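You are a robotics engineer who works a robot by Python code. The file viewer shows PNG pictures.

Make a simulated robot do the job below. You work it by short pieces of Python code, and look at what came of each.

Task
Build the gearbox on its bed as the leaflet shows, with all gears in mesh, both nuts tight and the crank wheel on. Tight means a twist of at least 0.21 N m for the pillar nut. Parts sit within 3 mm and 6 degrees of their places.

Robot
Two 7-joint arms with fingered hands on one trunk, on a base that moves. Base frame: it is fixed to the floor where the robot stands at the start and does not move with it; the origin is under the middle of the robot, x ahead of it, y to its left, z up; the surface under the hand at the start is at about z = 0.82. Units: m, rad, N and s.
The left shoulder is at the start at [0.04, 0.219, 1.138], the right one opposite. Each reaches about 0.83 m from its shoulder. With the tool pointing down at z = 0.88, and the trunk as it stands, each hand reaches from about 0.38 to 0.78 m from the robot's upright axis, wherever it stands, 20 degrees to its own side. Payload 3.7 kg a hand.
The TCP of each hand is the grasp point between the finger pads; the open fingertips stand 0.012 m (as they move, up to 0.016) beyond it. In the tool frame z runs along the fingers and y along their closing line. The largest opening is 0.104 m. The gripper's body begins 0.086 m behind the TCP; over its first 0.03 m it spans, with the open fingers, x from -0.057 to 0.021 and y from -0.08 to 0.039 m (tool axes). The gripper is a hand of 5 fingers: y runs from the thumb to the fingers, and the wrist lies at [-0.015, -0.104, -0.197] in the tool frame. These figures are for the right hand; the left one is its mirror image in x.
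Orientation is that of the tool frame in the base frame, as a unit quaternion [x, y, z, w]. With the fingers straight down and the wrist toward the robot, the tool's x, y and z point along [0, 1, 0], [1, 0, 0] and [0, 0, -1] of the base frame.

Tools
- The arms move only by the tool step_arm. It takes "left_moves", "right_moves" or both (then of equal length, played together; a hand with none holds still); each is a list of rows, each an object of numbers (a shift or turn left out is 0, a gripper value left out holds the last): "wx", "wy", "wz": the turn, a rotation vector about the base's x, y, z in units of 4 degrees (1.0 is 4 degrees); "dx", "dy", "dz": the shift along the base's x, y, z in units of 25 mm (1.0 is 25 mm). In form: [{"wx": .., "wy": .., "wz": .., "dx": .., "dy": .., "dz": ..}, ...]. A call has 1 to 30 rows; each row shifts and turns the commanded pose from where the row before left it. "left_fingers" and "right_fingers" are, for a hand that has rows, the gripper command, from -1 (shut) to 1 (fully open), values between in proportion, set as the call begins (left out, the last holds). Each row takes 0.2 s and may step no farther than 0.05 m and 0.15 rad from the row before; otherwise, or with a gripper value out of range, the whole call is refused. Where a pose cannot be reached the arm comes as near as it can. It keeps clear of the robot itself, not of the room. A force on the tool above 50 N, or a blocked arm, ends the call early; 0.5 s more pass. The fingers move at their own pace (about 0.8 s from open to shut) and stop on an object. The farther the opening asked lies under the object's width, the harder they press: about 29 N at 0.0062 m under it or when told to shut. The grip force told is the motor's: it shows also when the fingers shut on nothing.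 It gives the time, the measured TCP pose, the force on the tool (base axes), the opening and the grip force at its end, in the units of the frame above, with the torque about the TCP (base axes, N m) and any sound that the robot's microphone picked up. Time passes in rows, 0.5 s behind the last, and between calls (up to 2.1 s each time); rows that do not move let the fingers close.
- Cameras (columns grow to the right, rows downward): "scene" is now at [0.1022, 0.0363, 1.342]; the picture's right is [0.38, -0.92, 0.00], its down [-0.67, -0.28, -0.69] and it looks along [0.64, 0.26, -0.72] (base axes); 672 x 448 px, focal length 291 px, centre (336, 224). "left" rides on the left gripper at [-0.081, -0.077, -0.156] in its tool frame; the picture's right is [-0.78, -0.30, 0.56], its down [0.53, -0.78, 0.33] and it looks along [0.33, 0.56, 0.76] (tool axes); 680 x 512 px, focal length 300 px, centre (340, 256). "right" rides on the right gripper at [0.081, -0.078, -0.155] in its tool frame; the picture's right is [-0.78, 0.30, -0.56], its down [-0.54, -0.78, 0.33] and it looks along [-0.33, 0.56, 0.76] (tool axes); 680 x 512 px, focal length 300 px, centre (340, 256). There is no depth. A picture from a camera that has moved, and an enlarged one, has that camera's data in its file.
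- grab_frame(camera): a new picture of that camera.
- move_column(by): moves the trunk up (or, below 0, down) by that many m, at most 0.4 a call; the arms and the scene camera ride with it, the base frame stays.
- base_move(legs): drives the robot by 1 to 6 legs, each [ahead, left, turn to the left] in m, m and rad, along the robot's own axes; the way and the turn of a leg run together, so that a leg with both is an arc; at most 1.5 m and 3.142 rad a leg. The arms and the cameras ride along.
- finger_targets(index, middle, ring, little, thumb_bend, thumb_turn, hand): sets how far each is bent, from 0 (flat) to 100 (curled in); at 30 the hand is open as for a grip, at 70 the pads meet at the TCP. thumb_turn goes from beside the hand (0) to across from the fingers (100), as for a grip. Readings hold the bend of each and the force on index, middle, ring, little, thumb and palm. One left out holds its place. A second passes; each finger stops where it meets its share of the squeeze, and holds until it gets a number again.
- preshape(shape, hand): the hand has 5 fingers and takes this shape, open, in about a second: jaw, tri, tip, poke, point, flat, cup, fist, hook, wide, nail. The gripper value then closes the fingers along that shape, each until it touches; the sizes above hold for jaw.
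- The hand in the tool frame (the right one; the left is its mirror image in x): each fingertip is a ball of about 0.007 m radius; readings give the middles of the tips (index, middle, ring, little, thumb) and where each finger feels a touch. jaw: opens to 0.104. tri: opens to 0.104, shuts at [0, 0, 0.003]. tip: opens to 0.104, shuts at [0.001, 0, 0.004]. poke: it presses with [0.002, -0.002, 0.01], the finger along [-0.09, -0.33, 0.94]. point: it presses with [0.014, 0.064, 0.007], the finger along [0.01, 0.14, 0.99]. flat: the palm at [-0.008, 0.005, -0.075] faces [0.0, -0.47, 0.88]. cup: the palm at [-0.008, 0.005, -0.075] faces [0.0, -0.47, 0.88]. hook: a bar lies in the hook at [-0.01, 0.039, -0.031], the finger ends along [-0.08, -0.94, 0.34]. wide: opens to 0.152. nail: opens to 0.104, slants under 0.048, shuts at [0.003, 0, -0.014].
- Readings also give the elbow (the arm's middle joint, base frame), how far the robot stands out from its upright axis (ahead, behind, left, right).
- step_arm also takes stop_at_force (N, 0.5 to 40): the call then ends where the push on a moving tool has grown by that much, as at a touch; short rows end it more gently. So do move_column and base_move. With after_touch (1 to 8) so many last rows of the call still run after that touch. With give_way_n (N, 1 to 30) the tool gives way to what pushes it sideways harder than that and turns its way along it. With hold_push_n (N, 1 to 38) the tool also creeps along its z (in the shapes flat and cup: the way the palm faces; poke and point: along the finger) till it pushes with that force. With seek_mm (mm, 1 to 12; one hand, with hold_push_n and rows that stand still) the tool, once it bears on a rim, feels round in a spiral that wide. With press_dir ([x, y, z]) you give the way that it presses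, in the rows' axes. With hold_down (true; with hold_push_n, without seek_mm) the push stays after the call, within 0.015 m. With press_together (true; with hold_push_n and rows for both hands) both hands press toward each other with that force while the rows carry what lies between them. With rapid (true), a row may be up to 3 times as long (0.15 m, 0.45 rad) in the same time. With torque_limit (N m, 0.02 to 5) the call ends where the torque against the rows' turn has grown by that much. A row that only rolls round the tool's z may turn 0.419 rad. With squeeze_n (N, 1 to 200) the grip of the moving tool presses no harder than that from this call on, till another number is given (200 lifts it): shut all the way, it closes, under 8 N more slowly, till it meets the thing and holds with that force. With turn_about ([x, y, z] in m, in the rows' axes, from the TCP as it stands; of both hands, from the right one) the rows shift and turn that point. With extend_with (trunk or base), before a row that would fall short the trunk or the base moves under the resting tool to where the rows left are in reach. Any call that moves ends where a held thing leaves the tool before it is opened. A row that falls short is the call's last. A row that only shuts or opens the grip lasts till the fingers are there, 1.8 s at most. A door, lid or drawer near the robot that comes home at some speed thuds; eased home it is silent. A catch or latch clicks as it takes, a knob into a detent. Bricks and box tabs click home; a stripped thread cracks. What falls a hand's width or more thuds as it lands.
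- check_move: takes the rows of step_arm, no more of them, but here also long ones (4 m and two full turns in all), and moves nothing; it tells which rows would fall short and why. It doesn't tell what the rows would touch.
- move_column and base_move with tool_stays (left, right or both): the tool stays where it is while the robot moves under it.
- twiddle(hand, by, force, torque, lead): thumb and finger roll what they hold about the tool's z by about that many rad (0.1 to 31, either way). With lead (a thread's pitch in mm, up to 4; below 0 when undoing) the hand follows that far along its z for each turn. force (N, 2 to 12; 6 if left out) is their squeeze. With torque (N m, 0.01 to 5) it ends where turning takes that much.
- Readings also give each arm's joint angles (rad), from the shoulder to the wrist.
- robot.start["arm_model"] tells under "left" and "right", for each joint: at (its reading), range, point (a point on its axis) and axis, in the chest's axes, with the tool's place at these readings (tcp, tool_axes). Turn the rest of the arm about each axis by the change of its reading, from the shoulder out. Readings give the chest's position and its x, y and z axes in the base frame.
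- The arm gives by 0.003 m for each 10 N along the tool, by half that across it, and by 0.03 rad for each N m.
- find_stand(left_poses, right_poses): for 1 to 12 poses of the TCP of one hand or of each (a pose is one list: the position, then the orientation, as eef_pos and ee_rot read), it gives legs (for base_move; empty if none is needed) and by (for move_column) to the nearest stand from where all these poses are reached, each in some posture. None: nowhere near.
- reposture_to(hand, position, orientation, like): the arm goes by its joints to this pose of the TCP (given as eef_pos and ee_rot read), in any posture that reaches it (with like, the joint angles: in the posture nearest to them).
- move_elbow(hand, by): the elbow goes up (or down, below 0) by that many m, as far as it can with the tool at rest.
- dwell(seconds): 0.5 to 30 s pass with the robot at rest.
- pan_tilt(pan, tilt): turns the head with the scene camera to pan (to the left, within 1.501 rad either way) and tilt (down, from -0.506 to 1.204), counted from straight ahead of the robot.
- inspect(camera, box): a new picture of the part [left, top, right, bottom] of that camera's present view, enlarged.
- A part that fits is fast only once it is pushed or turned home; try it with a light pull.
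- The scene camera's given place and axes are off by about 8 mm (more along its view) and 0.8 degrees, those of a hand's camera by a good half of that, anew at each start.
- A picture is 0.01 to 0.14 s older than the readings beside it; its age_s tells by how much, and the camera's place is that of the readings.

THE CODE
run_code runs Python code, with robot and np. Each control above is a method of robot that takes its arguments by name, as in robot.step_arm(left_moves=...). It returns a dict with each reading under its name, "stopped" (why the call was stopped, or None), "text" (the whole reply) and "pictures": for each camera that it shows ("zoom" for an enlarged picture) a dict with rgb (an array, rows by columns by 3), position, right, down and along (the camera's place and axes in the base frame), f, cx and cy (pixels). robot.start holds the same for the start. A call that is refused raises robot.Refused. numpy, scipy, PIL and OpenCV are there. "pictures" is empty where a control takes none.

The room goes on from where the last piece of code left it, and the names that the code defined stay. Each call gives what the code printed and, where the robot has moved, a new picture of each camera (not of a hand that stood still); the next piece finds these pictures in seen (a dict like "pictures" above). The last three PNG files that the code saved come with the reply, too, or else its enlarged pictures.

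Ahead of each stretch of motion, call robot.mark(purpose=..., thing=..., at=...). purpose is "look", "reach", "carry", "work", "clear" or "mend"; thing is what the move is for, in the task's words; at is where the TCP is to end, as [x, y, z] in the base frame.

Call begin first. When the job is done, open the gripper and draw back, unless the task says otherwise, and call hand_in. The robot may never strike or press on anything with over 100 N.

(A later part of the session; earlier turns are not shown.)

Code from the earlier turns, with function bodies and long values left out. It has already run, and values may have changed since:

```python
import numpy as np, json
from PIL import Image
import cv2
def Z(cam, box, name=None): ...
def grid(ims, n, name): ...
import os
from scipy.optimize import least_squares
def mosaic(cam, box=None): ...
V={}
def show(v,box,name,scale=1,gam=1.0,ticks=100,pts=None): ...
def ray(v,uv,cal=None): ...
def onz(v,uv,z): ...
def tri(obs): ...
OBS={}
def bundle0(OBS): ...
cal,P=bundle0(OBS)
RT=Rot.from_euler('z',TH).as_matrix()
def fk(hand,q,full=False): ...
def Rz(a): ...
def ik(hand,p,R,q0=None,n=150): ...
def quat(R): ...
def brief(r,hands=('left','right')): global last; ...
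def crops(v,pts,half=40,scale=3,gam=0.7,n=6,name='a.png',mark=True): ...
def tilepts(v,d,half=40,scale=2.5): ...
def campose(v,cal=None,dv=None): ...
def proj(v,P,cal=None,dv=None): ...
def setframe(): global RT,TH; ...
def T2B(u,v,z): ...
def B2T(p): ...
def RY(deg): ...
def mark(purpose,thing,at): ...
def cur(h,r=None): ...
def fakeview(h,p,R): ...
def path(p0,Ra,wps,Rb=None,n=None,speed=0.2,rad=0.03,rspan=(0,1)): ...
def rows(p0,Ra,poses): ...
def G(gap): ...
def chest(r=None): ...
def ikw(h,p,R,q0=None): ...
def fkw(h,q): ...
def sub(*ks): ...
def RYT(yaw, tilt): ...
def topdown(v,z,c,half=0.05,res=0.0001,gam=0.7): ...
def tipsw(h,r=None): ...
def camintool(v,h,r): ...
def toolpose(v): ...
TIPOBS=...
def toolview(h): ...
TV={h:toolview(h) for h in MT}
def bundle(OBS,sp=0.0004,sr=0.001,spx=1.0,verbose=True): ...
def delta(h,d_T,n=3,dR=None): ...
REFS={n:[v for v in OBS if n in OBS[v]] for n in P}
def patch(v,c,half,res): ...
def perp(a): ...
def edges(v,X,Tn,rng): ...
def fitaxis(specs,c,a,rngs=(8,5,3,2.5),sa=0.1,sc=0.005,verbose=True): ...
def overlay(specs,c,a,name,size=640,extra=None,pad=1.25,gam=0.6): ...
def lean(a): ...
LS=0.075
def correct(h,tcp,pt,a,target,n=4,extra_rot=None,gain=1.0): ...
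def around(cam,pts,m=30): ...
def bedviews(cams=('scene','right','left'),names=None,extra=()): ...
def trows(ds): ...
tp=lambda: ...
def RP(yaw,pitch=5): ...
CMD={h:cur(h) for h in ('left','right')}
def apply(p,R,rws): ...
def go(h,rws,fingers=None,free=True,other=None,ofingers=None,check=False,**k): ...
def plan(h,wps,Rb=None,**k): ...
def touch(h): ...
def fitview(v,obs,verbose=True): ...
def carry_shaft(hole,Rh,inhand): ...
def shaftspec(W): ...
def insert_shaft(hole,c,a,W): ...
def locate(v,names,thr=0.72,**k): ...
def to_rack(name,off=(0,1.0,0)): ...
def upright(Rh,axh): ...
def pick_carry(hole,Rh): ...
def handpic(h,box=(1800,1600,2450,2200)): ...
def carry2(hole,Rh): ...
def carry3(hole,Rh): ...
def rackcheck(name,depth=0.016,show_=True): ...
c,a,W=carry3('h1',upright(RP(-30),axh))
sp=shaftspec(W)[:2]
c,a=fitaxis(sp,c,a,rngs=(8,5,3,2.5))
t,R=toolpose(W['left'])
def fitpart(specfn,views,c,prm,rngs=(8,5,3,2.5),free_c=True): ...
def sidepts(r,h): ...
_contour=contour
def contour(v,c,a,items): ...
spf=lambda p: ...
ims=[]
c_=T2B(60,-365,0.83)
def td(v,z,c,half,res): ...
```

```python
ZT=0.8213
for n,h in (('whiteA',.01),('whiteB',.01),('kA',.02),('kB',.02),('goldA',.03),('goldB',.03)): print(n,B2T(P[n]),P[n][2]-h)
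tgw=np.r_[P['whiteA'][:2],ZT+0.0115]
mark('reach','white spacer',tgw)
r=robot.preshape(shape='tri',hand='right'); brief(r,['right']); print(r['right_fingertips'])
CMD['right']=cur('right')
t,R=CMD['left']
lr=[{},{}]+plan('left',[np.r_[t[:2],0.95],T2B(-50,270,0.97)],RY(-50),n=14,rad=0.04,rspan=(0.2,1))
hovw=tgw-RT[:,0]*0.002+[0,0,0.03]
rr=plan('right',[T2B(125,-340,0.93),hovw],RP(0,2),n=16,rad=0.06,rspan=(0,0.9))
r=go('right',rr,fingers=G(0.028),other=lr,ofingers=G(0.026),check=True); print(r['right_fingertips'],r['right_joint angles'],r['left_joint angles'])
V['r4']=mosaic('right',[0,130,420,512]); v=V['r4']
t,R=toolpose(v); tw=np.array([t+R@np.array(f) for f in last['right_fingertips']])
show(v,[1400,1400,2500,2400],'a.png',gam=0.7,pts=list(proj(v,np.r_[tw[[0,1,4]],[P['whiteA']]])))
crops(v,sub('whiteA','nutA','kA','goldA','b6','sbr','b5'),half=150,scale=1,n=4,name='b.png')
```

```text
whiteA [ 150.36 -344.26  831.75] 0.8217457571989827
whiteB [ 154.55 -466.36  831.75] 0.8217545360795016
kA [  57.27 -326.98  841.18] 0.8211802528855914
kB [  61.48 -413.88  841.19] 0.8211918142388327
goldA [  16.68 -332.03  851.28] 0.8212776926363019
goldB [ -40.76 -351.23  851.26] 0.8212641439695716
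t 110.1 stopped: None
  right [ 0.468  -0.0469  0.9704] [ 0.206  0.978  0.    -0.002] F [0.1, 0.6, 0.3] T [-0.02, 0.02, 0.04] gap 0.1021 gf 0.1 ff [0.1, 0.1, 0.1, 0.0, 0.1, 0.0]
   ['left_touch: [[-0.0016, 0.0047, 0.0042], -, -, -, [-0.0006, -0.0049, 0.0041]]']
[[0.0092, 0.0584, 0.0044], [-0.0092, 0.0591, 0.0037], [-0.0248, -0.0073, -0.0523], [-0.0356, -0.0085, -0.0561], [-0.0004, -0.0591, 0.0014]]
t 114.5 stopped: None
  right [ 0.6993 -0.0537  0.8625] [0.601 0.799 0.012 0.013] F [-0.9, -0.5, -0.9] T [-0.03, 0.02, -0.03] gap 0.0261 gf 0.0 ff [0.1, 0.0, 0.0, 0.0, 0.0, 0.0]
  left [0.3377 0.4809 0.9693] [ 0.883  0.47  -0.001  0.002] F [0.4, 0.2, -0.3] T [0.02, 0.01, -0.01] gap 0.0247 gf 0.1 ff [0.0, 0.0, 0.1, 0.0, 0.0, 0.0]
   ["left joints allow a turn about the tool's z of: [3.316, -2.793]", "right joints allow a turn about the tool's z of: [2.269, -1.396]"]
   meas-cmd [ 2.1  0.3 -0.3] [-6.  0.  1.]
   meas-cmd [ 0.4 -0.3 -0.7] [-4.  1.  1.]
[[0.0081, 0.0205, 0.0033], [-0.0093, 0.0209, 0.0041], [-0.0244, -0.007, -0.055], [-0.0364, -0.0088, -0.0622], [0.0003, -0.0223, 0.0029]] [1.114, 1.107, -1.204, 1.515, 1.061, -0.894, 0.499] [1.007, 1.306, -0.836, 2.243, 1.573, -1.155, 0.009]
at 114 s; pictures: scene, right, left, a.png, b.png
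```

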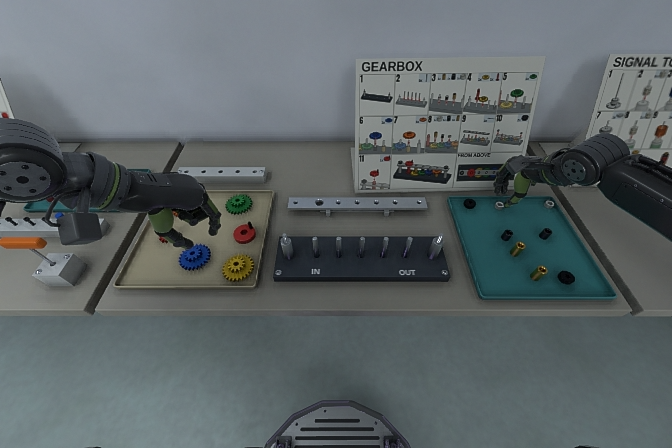

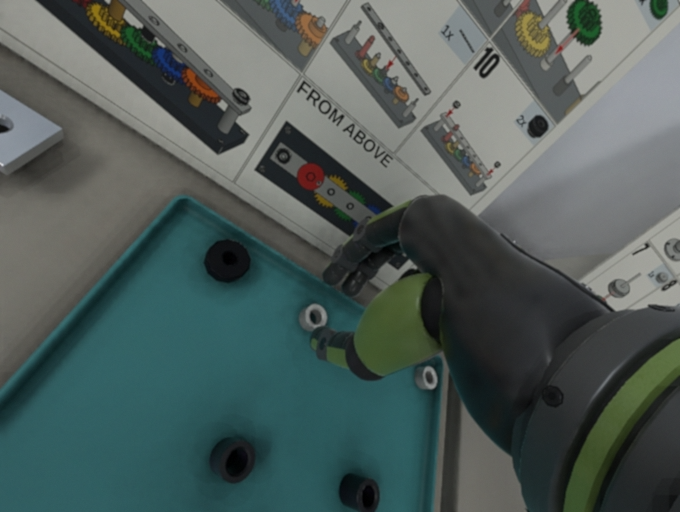

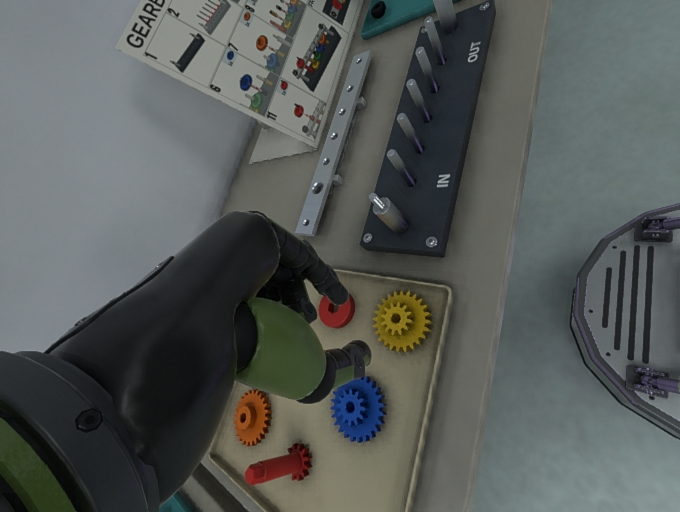

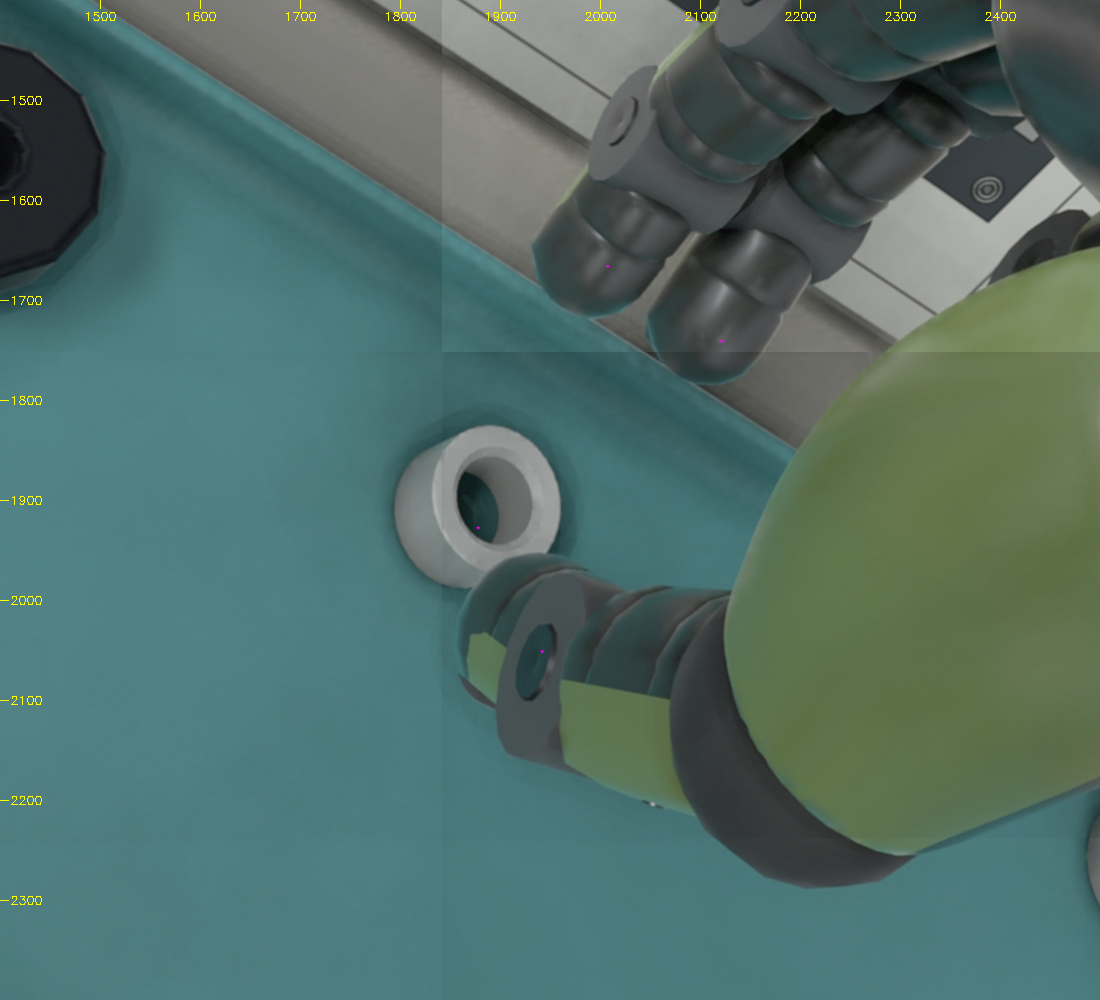

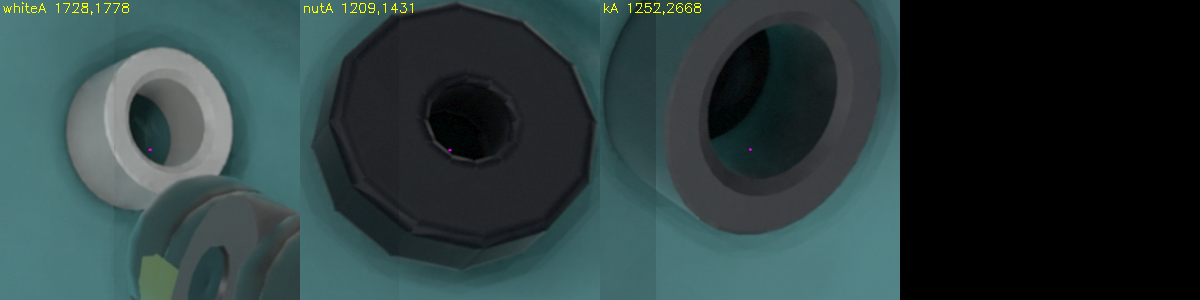

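```python
V['r4']=mosaic('right',[0,100,460,512]); V['l12']=mosaic('left',[220,0,520,512])
crops(V['r4'],sub('whiteA','nutA','kA','kB','whiteB'),half=100,scale=1.5,n=5,name='a.png')
crops(V['l12'],sub('sfl','sfr','tL','b0','b1','b2','b3','b4','b5','b6','yellow','Blue','orange','nutA'),half=50,scale=2,n=7,name='b.png')
```

```text
at 114 s; pictures: a.png, b.png
```

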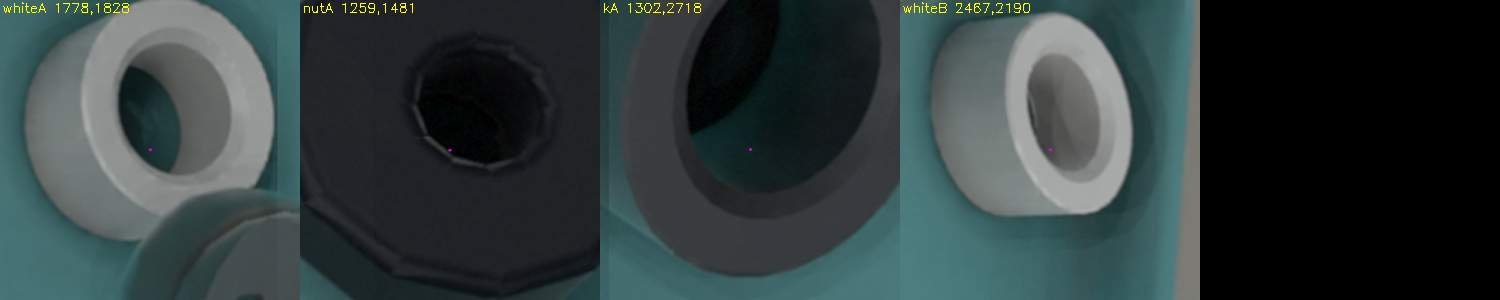

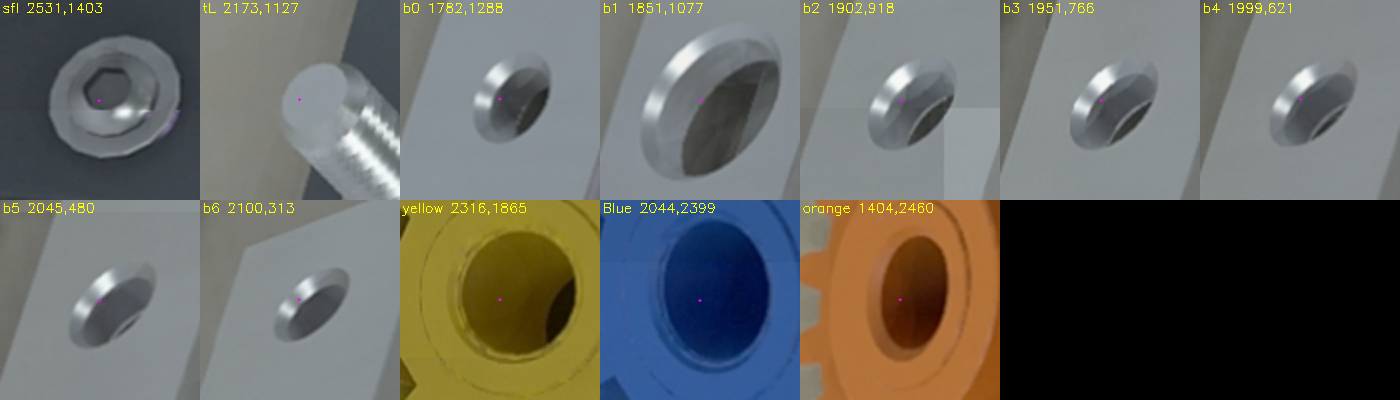

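```python
OBS['r4']=tilepts(V['r4'],dict(whiteA=(179,107),nutA=(481,105),kA=(784,80),whiteB=(1069,113)),half=100,scale=1.5)
OBS['l12']=tilepts(V['l12'],dict(sfl=(114,96),tL=(314,98),b0=(512,97),b1=(712,101),b2=(913,103),b3=(1114,103),b4=(1314,102),b5=(113,304),b6=(312,304),yellow=(514,295),Blue=(712,294),orange=(908,295)),half=50,scale=2)
TIPOBS+=[('right',np.array(last['right_fingertips'][k]),uv) for k,uv in {0:(1997,1651),1:(2112,1720),4:(1942,2035)}.items()]
Pold=dict(P); h3old=P['h3'].copy()
P.update(bundle(OBS,sp=0.0008,sr=0.0012)); setframe()
P['OUT']=T2B(-36,-91,P['h3'][2]); P['IN']=T2B(-36,91,P['h3'][2])
REFS.update({n:[v for v in OBS if n in OBS[v]] for n in P if n not in('IN','OUT')}); REFS['IN'].append('l12'); REFS['OUT'].append('l12')
for k in ('h1','h3','h5','tL','tR','b0','b6','whiteA','whiteB','kA','kB','goldA','goldB','nutA','nutB','yellow','Blue','green','orange','crank'): print(k,B2T(P[k]),np.round((P[k]-Pold[k])*1000,1))
t,R=toolpose(V['r4']); print('tcp',B2T(t),B2T(cur('right')[0]),'rel',R.T@(P['whiteA']-t)*1000)
```

```text
scene [ -4.8366  -0.1986   4.6066  -1.2279   0.8738 -11.7521] sd [1.5 1.4 1.2 1.  1.  1.1]
left [ 0.4406  1.947  -2.6595 -2.3363 -5.2509 -0.4608] sd [1.2 1.2 1.1 0.5 0.5 1. ]
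right [-1.14    3.1936  2.1377  0.8474  2.3068 -3.6802] sd [1.2 1.2 1.1 0.5 0.5 1. ]
s0 [-0.2  0.1 -0.4 -0.1 -0.   0.1] rms 0.56 worst rscrew [0.5 1.5]
l0 [ 0.2  1.3 -1.  -0.4 -1.2 -0. ] rms 0.95 worst rs5 [-3.5 -3.6]
r0 [-0.1 -0.2  0.7  0.6 -0.   0.4] rms 0.59 worst tR [ 0.8 -2.2]
s1 [ 0.3 -0.   0.3 -0.   0.1 -0.1] rms 0.41 worst tR [1.6 0.8]
l1 [-0.6  0.4  0.1  0.  -0.3  0.1] rms 0.62 worst yellow [0.9 1. ]
r1 [ 0.6 -0.8  0.1  0.6  1.   0.8] rms 0.68 worst b1 [2.6 1.6]
l2 [-0.7 -0.2 -0.4 -1.  -0.5  0.6] rms 0.48 worst rscrew [ 0.2 -1.4]
r2 [-0.2 -1.  -1.2  0.3  0.3 -0.2] rms 0.31 worst tR [-1.  -0.3]
l5 [ 0.5  0.7  0.2 -0.4 -0.2 -0.4] rms 0.40 worst rs5 [ 0.2 -0.9]
l3 [ 0.3  0.2 -0.8  0.1  0.2 -0.6] rms 0.20 worst rs1 [ 0.  -0.3]
l6b [-0.6 -1.5  1.8  1.6  0.4 -0. ] rms 0.57 worst b1 [-0.8  0.6]
r4 [ 0.5  1.2  0.4 -1.3 -0.4 -1. ] rms 0.33 worst whiteA [-0.6 -0.1]
l12 [-0.8 -0.9  0.2  0.3  0.5  0.2] rms 0.36 worst sfl [-0.4  0.7]
tips [array([-0., -5.]), array([ 3., -4.]), array([-4.,  3.]), array([ -4., -10.]), array([-4.,  1.]), array([5., 3.]), array([4., 9.]), array([-6.,  1.])]
TH 16.09929407328952 h3 [0.4602 0.2346 0.8379]
h1 [  0.14  91.21 837.89] [ 0.2 -0.7  0.3]
h3 [  0.     0.   837.91] [ 0.4 -0.8  0.3]
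h5 [ -0.03 -91.09 837.92] [ 0.5 -0.9  0.3]
tL [ -0.19 148.18 909.84] [ 0.1 -0.6  0.3]
tR [  -0.11 -148.12  909.87] [ 0.5 -0.9  0.4]
b0 [149.94 148.42 840.35] [ 0.3 -0.4  0.5]
b6 [ 150.18 -147.89  840.38] [ 0.8 -0.7  0.5]
whiteA [ 150.8  -345.02  832.19] [ 1.4 -1.   0.4]
whiteB [ 154.85 -467.04  832.22] [ 1.4 -1.   0.5]
kA [  57.33 -327.18  841.68] [ 0.9 -0.7  0.5]
kB [  61.51 -414.38  841.69] [ 1.1 -1.   0.5]
goldA [  16.69 -332.48  851.64] [ 0.9 -1.1  0.4]
goldB [ -40.86 -351.64  851.62] [ 0.9 -1.1  0.4]
nutA [ 153.28 -272.72  837.06] [ 1.  -0.8  0.4]
nutB [ -47.21 -406.32  837.04] [ 1.  -1.1  0.4]
yellow [-21.82 252.64 841.33] [-0.1 -0.6  0.3]
Blue [  3.56 349.65 841.77] [-0.2 -0.5  0.3]
green [155.94 288.69 841.82] [ 0.  -0.3  0.5]
orange [146.69 416.42 842.14] [-0.2 -0.2  0.7]
crank [ 64.35 256.24 834.33] [ 0.  -0.4  0.4]
tcp [ 149.38 -342.27  862.9 ] [ 149.81 -343.32  862.5 ] rel [-2.5687  0.3785 30.7549]
at 114 s; pictures: none, as the robot has not moved
```

```python
ZT=0.8218; ZF=0.8232
d=(np.r_[P['whiteA'][:2],ZT+0.0113]-RT[:,0]*0.002-t)@RT*1000; print(d)
r=go('right',trows([(d[0]*0.6,d[1]*0.6,-5),(d[0]*0.4,d[1]*0.4,-5),(0,0,-5),(0,0,-5),(0,0,-4),(0,0,d[2]+24+2),(0,0,-1.5),(0,0,-1.2),(0,0,-1)]),fingers=G(0.0235),free=False,stop_at_force=2.5); print(r['right_fingertips'])
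TRAY=['nutA','kA','kB','goldA','goldB','whiteB','nutB','b6','b5','sbr']
def partrel(h,name,r_,hgt,names,show_='a.png',box=None):
    v=mosaic(h,box or ([100,180,460,512] if h=='right' else [220,180,580,512])); locate(v,[n for n in names if n!=name],thr=0.7)
    items=[('ring',r_-0.0002,0,'all'),('sidef',r_,-hgt+0.001,-0.001),('ring',0.0062,0,'all')]
    c=P[name].copy(); up=np.array([0,0,1.])
    for rng in (20,14,8,4):
        q,nrm,g=edges(v,*contour(v,c,up,items),rng)
        s=least_squares(lambda x:((proj(v,contour(v,c+np.r_[x,0],up,items)[0])-q)*nrm).sum(1)/1.5,np.zeros(2),x_scale=1e-3,loss='cauchy'); c=c+np.r_[s.x,0]
    t,R=toolpose(v); print('part-P',np.round((c-P[name])@RT*1000,1),'top rel',np.round(R.T@(c-t)*1000,1),'tcp',B2T(t))
    tw=np.array([t+R@np.array(f) for f in last[h+'_fingertips']])
    if show_: overlay([(v,items)],c,up,show_,extra=list(tw[[0,1,4]]),size=700,pad=1.6)
    return c,t,R
c,t,R=partrel('right','whiteA',0.009,0.01,TRAY)
```

```text
[ -0.5759  -2.7481 -29.8017]
t 116.3 stopped: stopped in row 7 (right hand): the force on the tool changed by as much as was asked; the commanded pose now lies on the row's line, as far along as the tool got
  right [ 0.6993 -0.056   0.8383] [0.601 0.799 0.012 0.013] F [-1.2, 0.5, 0.0] T [0.01, -0.02, 0.02] gap 0.024 gf 0.1 ff [0.1, 0.7, 0.1, 0.0, 0.1, 0.0]
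   ['right_touch: [-, [-0.0091, 0.0275, 0.0066], -, -, -]', "right joints allow a turn about the tool's z of: [2.269, -1.396]", "stopped in row 7 (right hand): the force on the tool changed by as much as was asked; the commanded pose now lies on the row's line, as far along as the tool got"]
[[0.0082, 0.0185, 0.0036], [-0.0096, 0.0182, 0.0038], [-0.0244, -0.007, -0.055], [-0.0364, -0.0088, -0.0622], [0.0, -0.0186, 0.0029]]
no landmarks right
part-P [ 1.4 -0.7  0. ] top rel [0.2 2.6 7.8] tcp [ 149.32 -345.92  839.94]
at 116 s; pictures: scene, right, a.png
```

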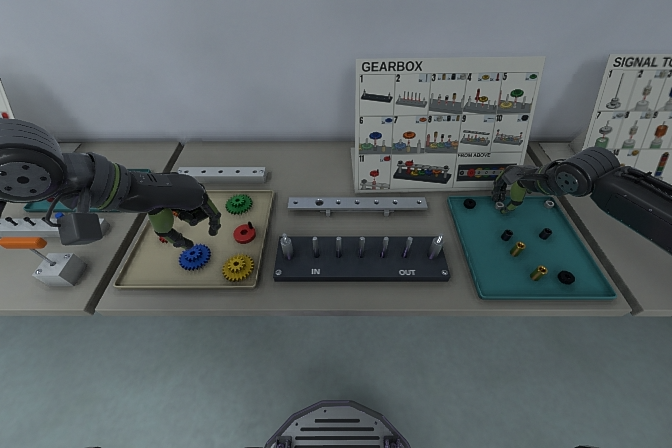

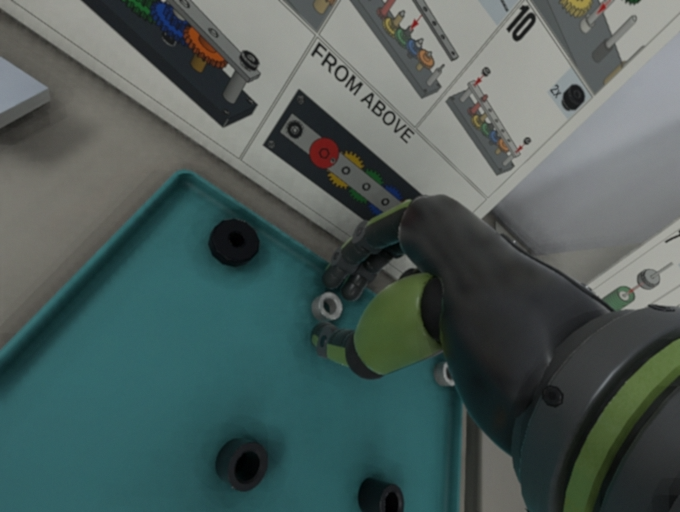

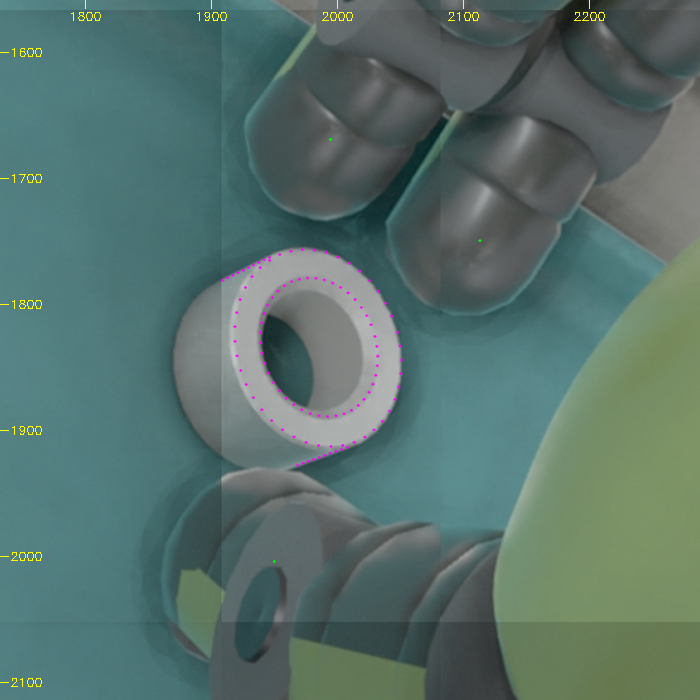

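```python
r=go('right',trows([(-2.5,0,-0.5),(-1.5,0,-2),(-1,0,-2),(0,0,-1.2),(0,0,-1),(0,0,-1)]),free=False,stop_at_force=2.5); print(r['right_fingertips'])
P['whiteA']=P['whiteA']-RT[:,0]*0.002
c,t,R=partrel('right','whiteA',0.009,0.01,TRAY)
```

```text
t 117.8 stopped: stopped in row 5 (right hand): the force on the tool changed by as much as was asked; the commanded pose now lies on the row's line, as far along as the tool got
  right [ 0.6938 -0.0583  0.837 ] [0.601 0.799 0.012 0.012] F [1.0, 0.2, 2.1] T [-0.02, 0.0, -0.03] gap 0.023 gf 0.0 ff [0.0, 0.0, 0.0, 0.0, 1.7, 0.0]
   ['right_touch: [-, -, -, -, [0.004, -0.0214, 0.0119]]', "right joints allow a turn about the tool's z of: [2.443, -1.396]", "stopped in row 5 (right hand): the force on the tool changed by as much as was asked; the commanded pose now lies on the row's line, as far along as the tool got"]
[[0.0082, 0.0185, 0.0036], [-0.0092, 0.0191, 0.005], [-0.0244, -0.007, -0.055], [-0.0364, -0.0088, -0.0622], [0.0, -0.0186, 0.0029]]
right dv [ 0.4 -0.1  0.2  0.4  0.8 -0.6] {'kB': 0.1}
part-P [-0.3 -1.1  0. ] top rel [-1.6  5.5  5.7] tcp [ 142.87 -344.49  837.68]
at 118 s; pictures: scene, right, a.png
```

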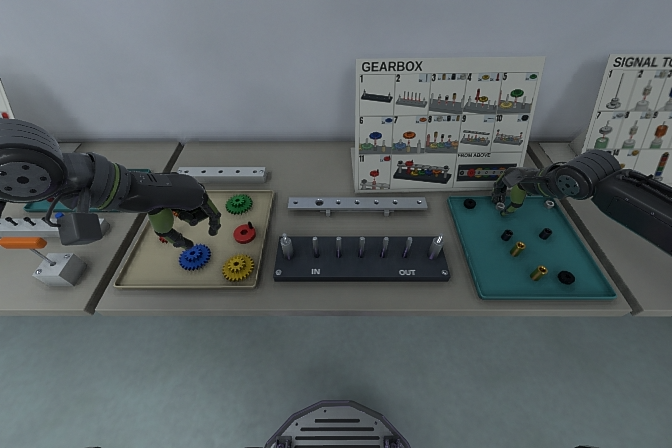

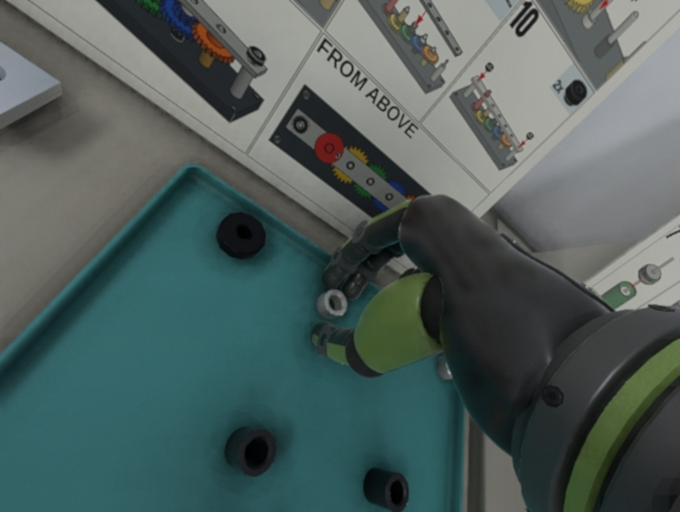

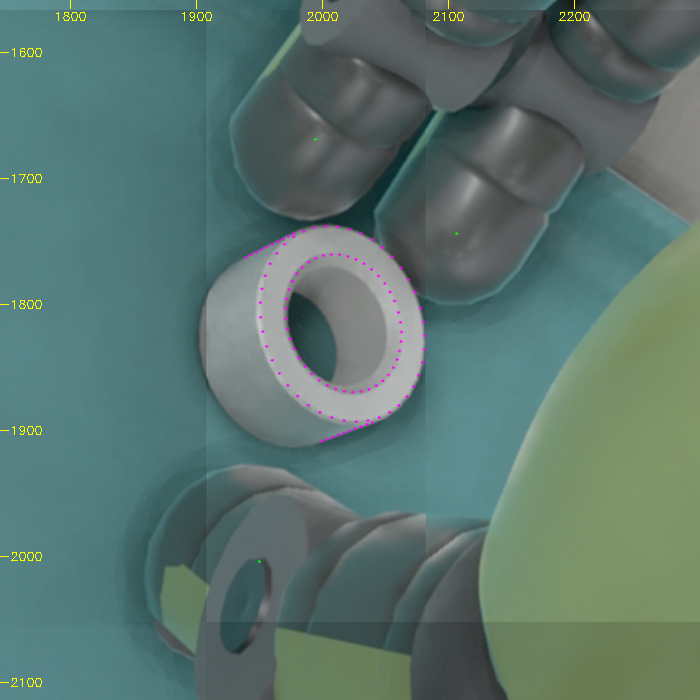

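```python
HB={'left':(1800,1600,2450,2200),'right':(1700,1500,2350,2100)}
def handpic(h,box=None):
    box=box or HB[h]
    v=mosaic(h,[box[0]//6-2,box[1]//6-2,box[2]//6+2,box[3]//6+2])
    return show(v,box,None,gam=0.6,pts=list(proj(TV[h],np.array(last[h+'_fingertips'])[[0,1,4]])))
def touch(h): 
    print('   tips',np.array(last[h+'_fingertips'])[[0,1,4]].ravel()*1000,'bend',last[h+'_bend'])
i0=handpic('right')
r=go('right',[{}]*5,fingers=-1,squeeze_n=6,hold_push_n=3,free=False); touch('right')
grid([i0,handpic('right')],2,'a.png')
```

```text
t 120.1 stopped: None
  right [ 0.6926 -0.0571  0.8354] [0.601 0.799 0.012 0.013] F [-0.3, -0.6, 3.0] T [-0.02, 0.04, 0.03] gap 0.0142 gf 5.7 ff [2.3, 3.1, 0.1, 0.0, 6.2, 0.0]
   ['left_mean force: [-0.06, -0.04, 0.15]', 'right_mean force: [-0.18, -0.08, 2.65]', 'right_touch: [[0.0055, 0.0086, 0.0043], [-0.0045, 0.0091, 0.0036], -, -, [0.0012, -0.0091, 0.0049]]', "right joints allow a turn about the tool's z of: [2.443, -1.396]"]
   tips [  7.2  13.2   4.3  -7.8  14.1   3.8  -0.1 -12.8   1.8] bend [65.0, 65.0, 100.0, 100.0, 65.0, 100.0]
at 120 s; pictures: scene, right, a.png
```

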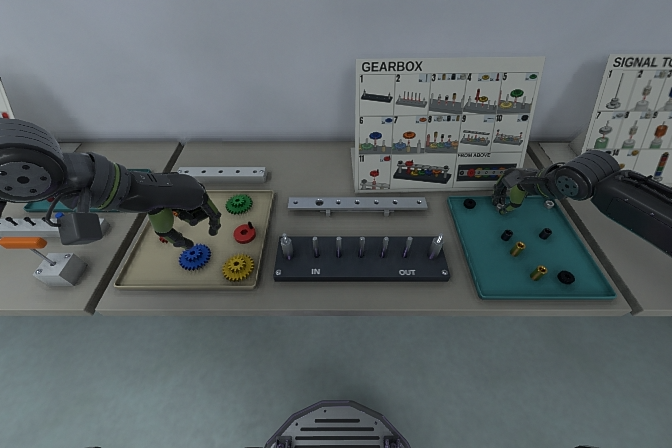

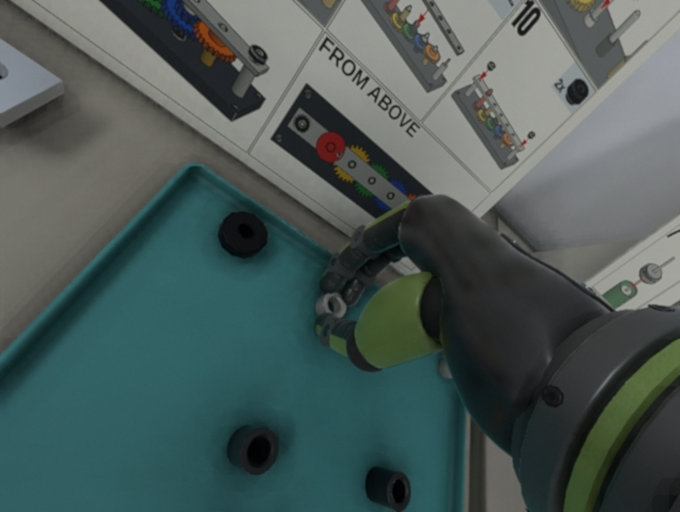

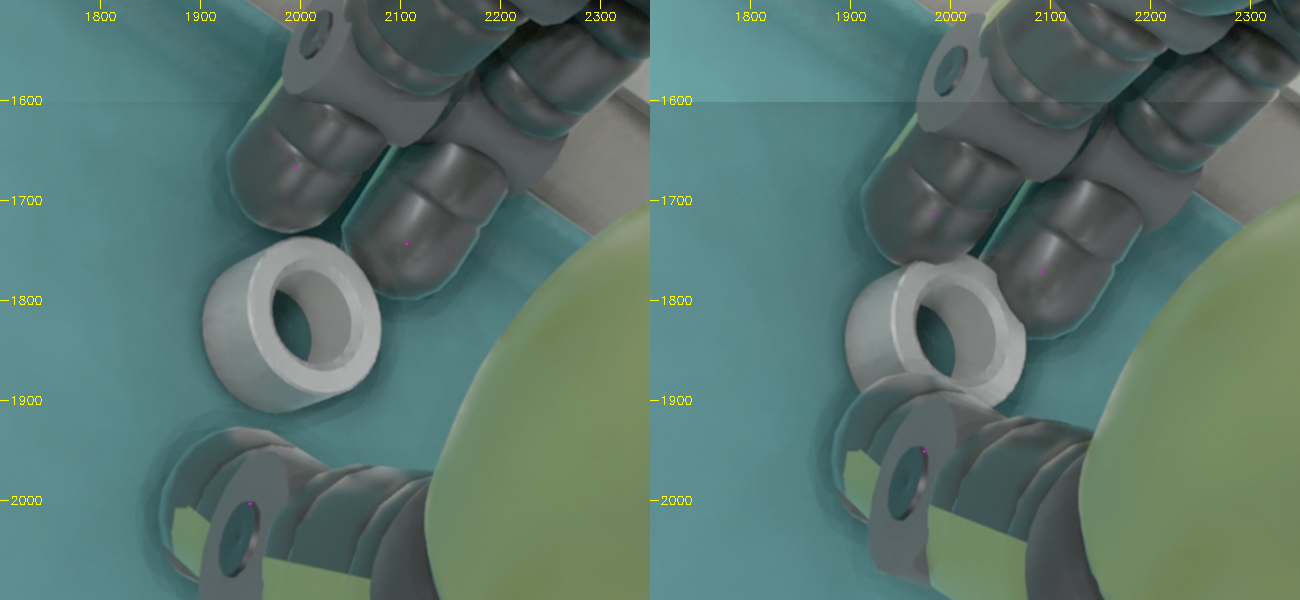

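```python
i0=handpic('right')
mark('carry','white spacer onto shaft 3',P['h3']+[0,0,0.016])
r=go('right',trows([(0,0,2),(0,0,3),(-1,0,5),(-1,0,5),(0,0,0)]),free=False); touch('right')
grid([i0,handpic('right')],2,'a.png')
```

```text
t 121.2 stopped: None
  right [ 0.6909 -0.0588  0.8493] [0.602 0.798 0.012 0.014] F [-1.1, 0.6, 1.2] T [0.01, -0.02, 0.03] gap 0.0145 gf 6.2 ff [2.2, 2.9, 0.1, 0.0, 4.3, 0.1]
   ['right_touch: [[0.0052, 0.0086, 0.0034], [-0.0059, 0.0092, 0.0034], -, -, [0.0006, -0.0075, 0.0029]]', "right joints allow a turn about the tool's z of: [2.443, -1.571]"]
   meas-cmd [-0.1 -1.2 -1.1] [-2. -1. -3.]
   tips [  7.2  13.2   4.3  -7.8  14.1   3.8  -0.1 -12.8   1.8] bend [66.0, 65.0, 100.0, 100.0, 64.0, 100.0]
at 121 s; pictures: scene, right, a.png
```

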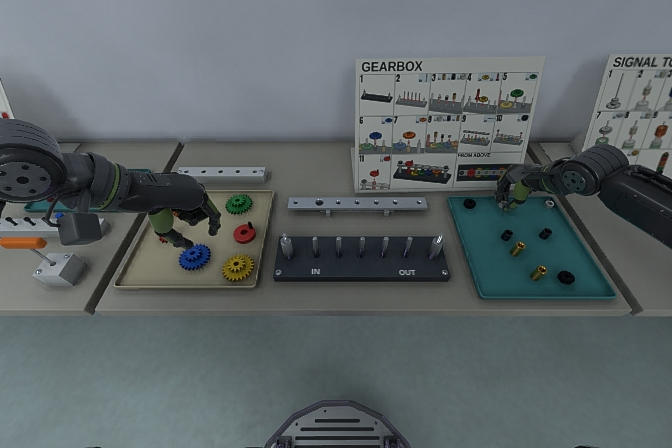

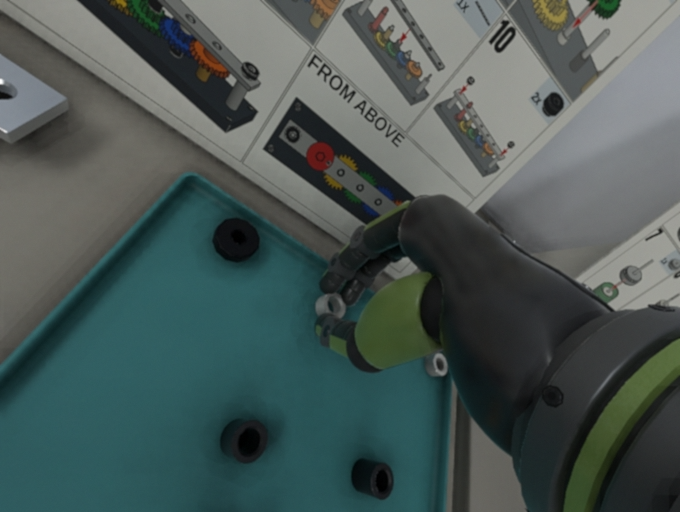

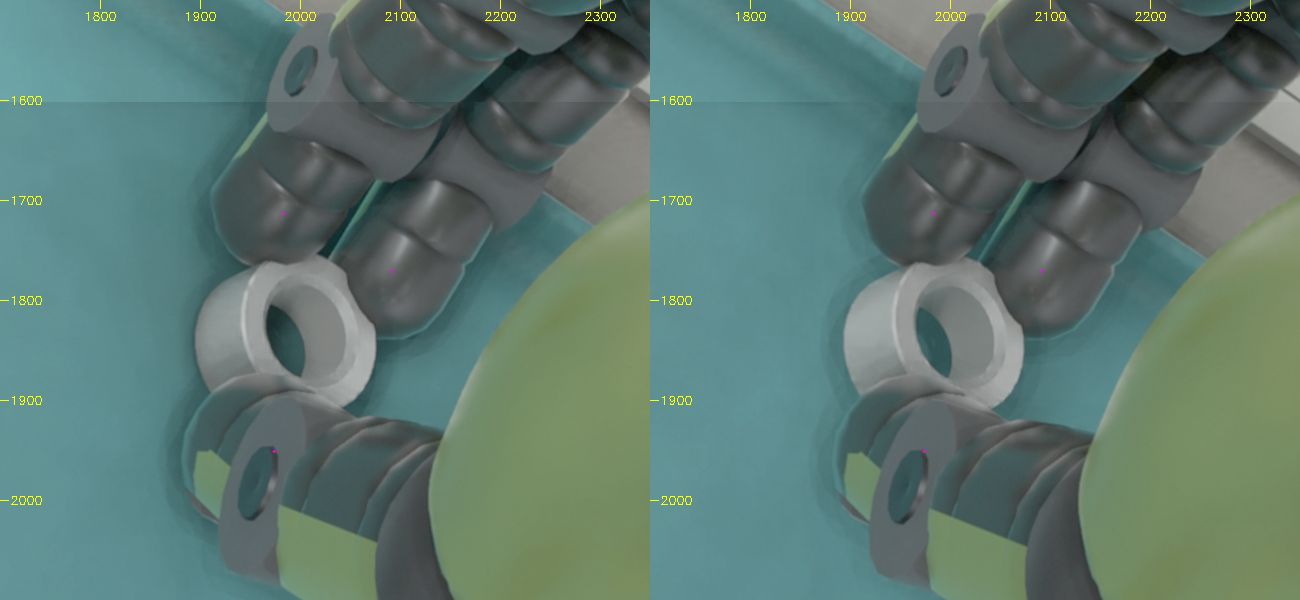

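```python
LM=['sfl','sfr','sbr','tL','tR','OUT','IN','b0','b1','b2','b3','b4','b5','b6']
W=bedviews(cams=('scene','left'),names=LM,extra=[P['h5']+[0,0,0.07]])
def shafttop(i,W,s0=-0.055,vs=None):
    sp=[(W[k],[('ring',.0038,0,'all'),('side',.005,s0,-.003)]) for k in (vs or W)]
    c,a=fitaxis(sp,np.r_[P['h%d'%i][:2],0.8983],[0,0,1],sa=0.02,sc=0.002,verbose=False); return c,a,sp
for i in range(1,6):
    c,a,sp=shafttop(i,W); P['S%d'%i]=c; print(i,B2T(c),lean(a),B2T(c-a*0.06)-B2T(P['h%d'%i]))
Rh=RP(40,2); inh=np.array([0,0.0013,0.0127])
hov=P['S3']+[0,0,0.007]-Rh@inh
t,R=CMD['right']
rr=plan('right',[np.r_[t[:2]-RT[:2,0]*0.02,0.95],np.r_[hov[:2],0.95],hov],Rh,n=20,rad=0.05,rspan=(0.1,0.88))
r=go('right',rr,check=True); touch('right')
W=bedviews(names=LM,extra=[P['h5']+[0,0,0.07]])
def spacerspec(W,hgt):
    return [(W['right'],[('ring',.0062,0,'all'),('ring',.0088,0,'near'),('ring',.0088,-hgt,'near'),('sidef',.009,-hgt+.001,-.001)]),
            (W['left'],[('ring',.0088,-hgt,'near'),('sidef',.009,-hgt+.001,-.001)]),(W['scene'],[('ring',.0088,-hgt,'near'),('sidef',.009,-hgt+.001,-.001)])]
t,R=toolpose(W['right']); c0=t+R@(inh-[0,0,0.01]); sp=spacerspec(W,0.01)
overlay(sp,c0,np.array([0,0,1.]),'a.png',extra=[P['S3'],c0],pad=2.2)
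```

```text
scene dv [ 0.1 -0.   0.2 -0.   0.1  0. ] {'sfl': 0.0, 'sfr': 0.1, 'tL': 0.2, 'tR': 0.1, 'OUT': 0.1, 'IN': 0.0, 'b0': 0.0, 'b1': 0.3, 'b2': 0.0, 'b3': 0.1, 'b4': 0.1, 'b5': 0.1, 'b6': 0.1}
left dv [-0.5 -0.5  0.3  0.3  0.4  0.4] {'sfl': 0.1, 'tL': 0.2, 'OUT': 0.1, 'IN': 0.1}
1 [  0.08  91.15 897.99] [-0.1   0.19] [ 0.04 -0.26  0.1 ]
2 [  0.04  45.5  897.93] [-0.23  0.25] [ 0.25 -0.38  0.03]
3 [  0.16   0.04 897.92] [-0.15  0.29] [ 0.32 -0.27  0.01]
4 [  0.05 -45.73 898.03] [-0.06  0.02] [ 0.12 -0.2   0.14]
5 [  0.07 -91.25 898.07] [-0.34  0.25] [ 0.45 -0.42  0.15]
t 126.2 stopped: None
  right [0.461  0.2318 0.9149] [0.293 0.956 0.016 0.004] F [-0.7, 0.0, 0.6] T [-0.03, 0.0, -0.02] gap 0.0133 gf 6.1 ff [1.4, 2.9, 0.0, 0.0, 4.4, 0.0]
   ['right_touch: [[0.0049, 0.0074, 0.0036], [-0.0062, 0.0093, 0.0029], -, -, [-0.0001, -0.0071, 0.0031]]', "right joints allow a turn about the tool's z of: [2.094, -3.665]"]
   meas-cmd [ 1.2 -1.9 -2.7] [ 0.  3. -3.]
   tips [  9.1  13.3   2.7  -9.6  13.    2.9  -0.2 -13.    2.5] bend [66.0, 66.0, 100.0, 100.0, 66.0, 100.0]
scene dv [ 0.   0.   0.4  0.   0.1 -0.1] {'sfl': 0.1, 'sfr': 0.2, 'tL': 0.3, 'tR': 1.0, 'OUT': 0.1, 'IN': 0.1, 'b0': 0.1, 'b1': 0.1, 'b2': 0.1}
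right dv [ 2.6 -1.3 -0.3  0.  -0.2 -0.8] {'sfl': 0.5, 'sbr': 1.2, 'tL': 0.7, 'OUT': 0.7, 'IN': 1.3, 'b0': 0.0, 'b1': 0.6, 'b3': 1.1}
left dv [ 0.7  0.7 -1.1 -0.5 -0.7 -0.4] {'sfl': 0.1, 'tL': 0.3, 'OUT': 0.2, 'IN': 0.1}
at 126 s; pictures: scene, right, a.png
```

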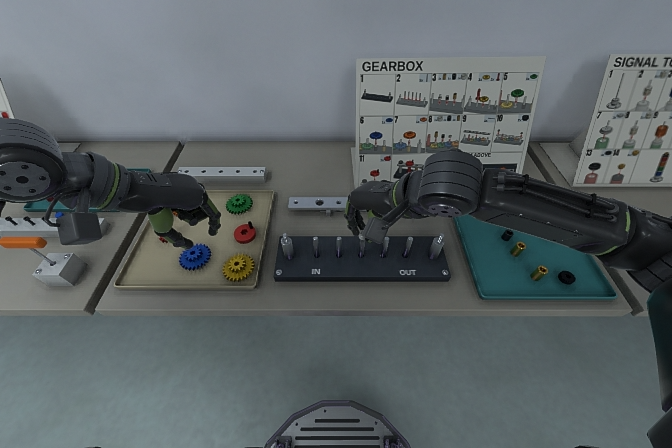

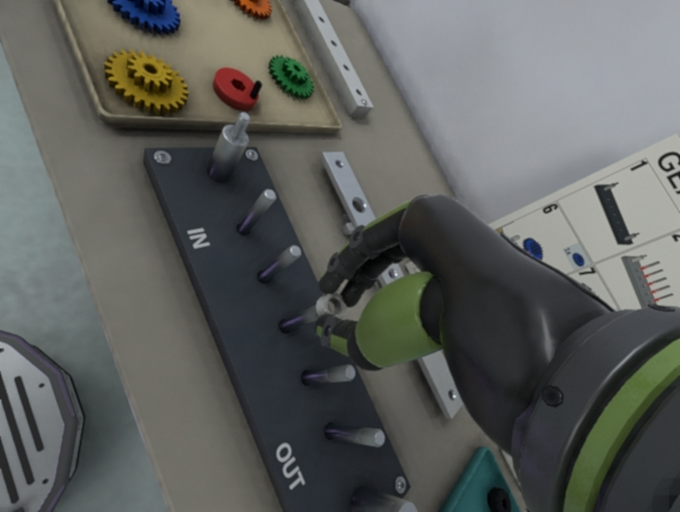

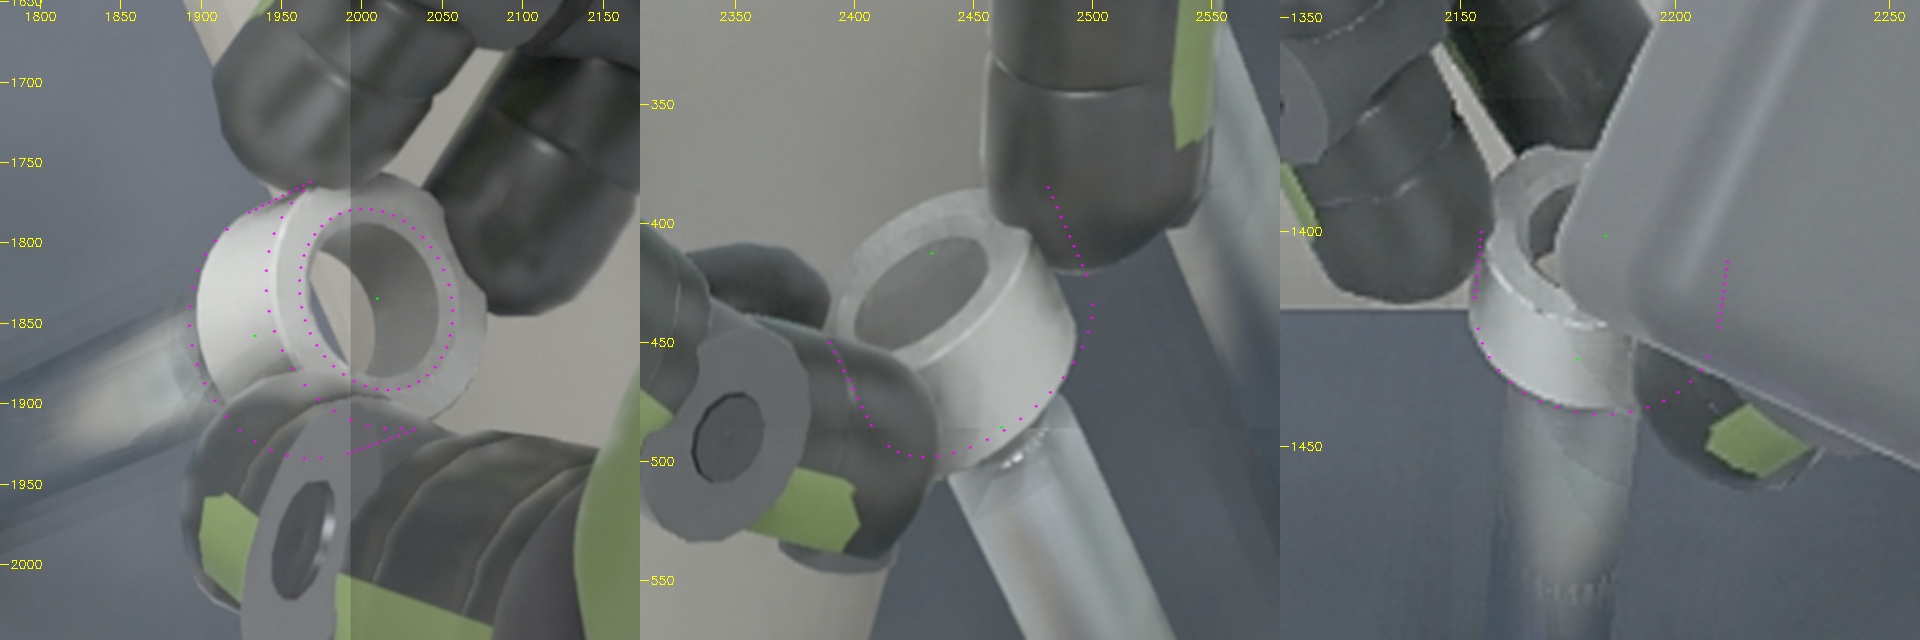

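```python
def spacerspec(W,hgt,use=('right','left','scene')):
    it=[('ring',.0088,0,'all'),('ring',.0088,-hgt,'near'),('sidef',.009,-hgt+.001,-.001),('ring',.00535,-0.001,'far'),('ring',.0062,0,'near')]
    return [(W[k],it) for k in use]
c0=tri([(W['right'],(2012,1834)),(W['left'],(2424,422))])
sp=spacerspec(W,0.01); c,a=fitaxis(sp,c0,[0,0,1],rngs=(5,4,3,2.5),sa=0.05)
print(B2T(c),'bottom',B2T(c-a*0.01),lean(a),'shaft',B2T(P['S3'])); t,R=toolpose(W['right']); print('inhand top',R.T@(c-t),R.T@a)
overlay(sp,c,a,'a.png',extra=[P['S3']],pad=1.5)
```

```text
fit median |res| 0.55 inliers 0.71
[  2.14  -0.89 911.19] bottom [  2.04  -0.74 901.2 ] [ 0.57 -0.83] shaft [  0.16   0.04 897.92]
inhand top [-0.0015  0.003   0.005 ] [-0.0144  0.0312 -0.9994]
at 126 s; pictures: a.png
```

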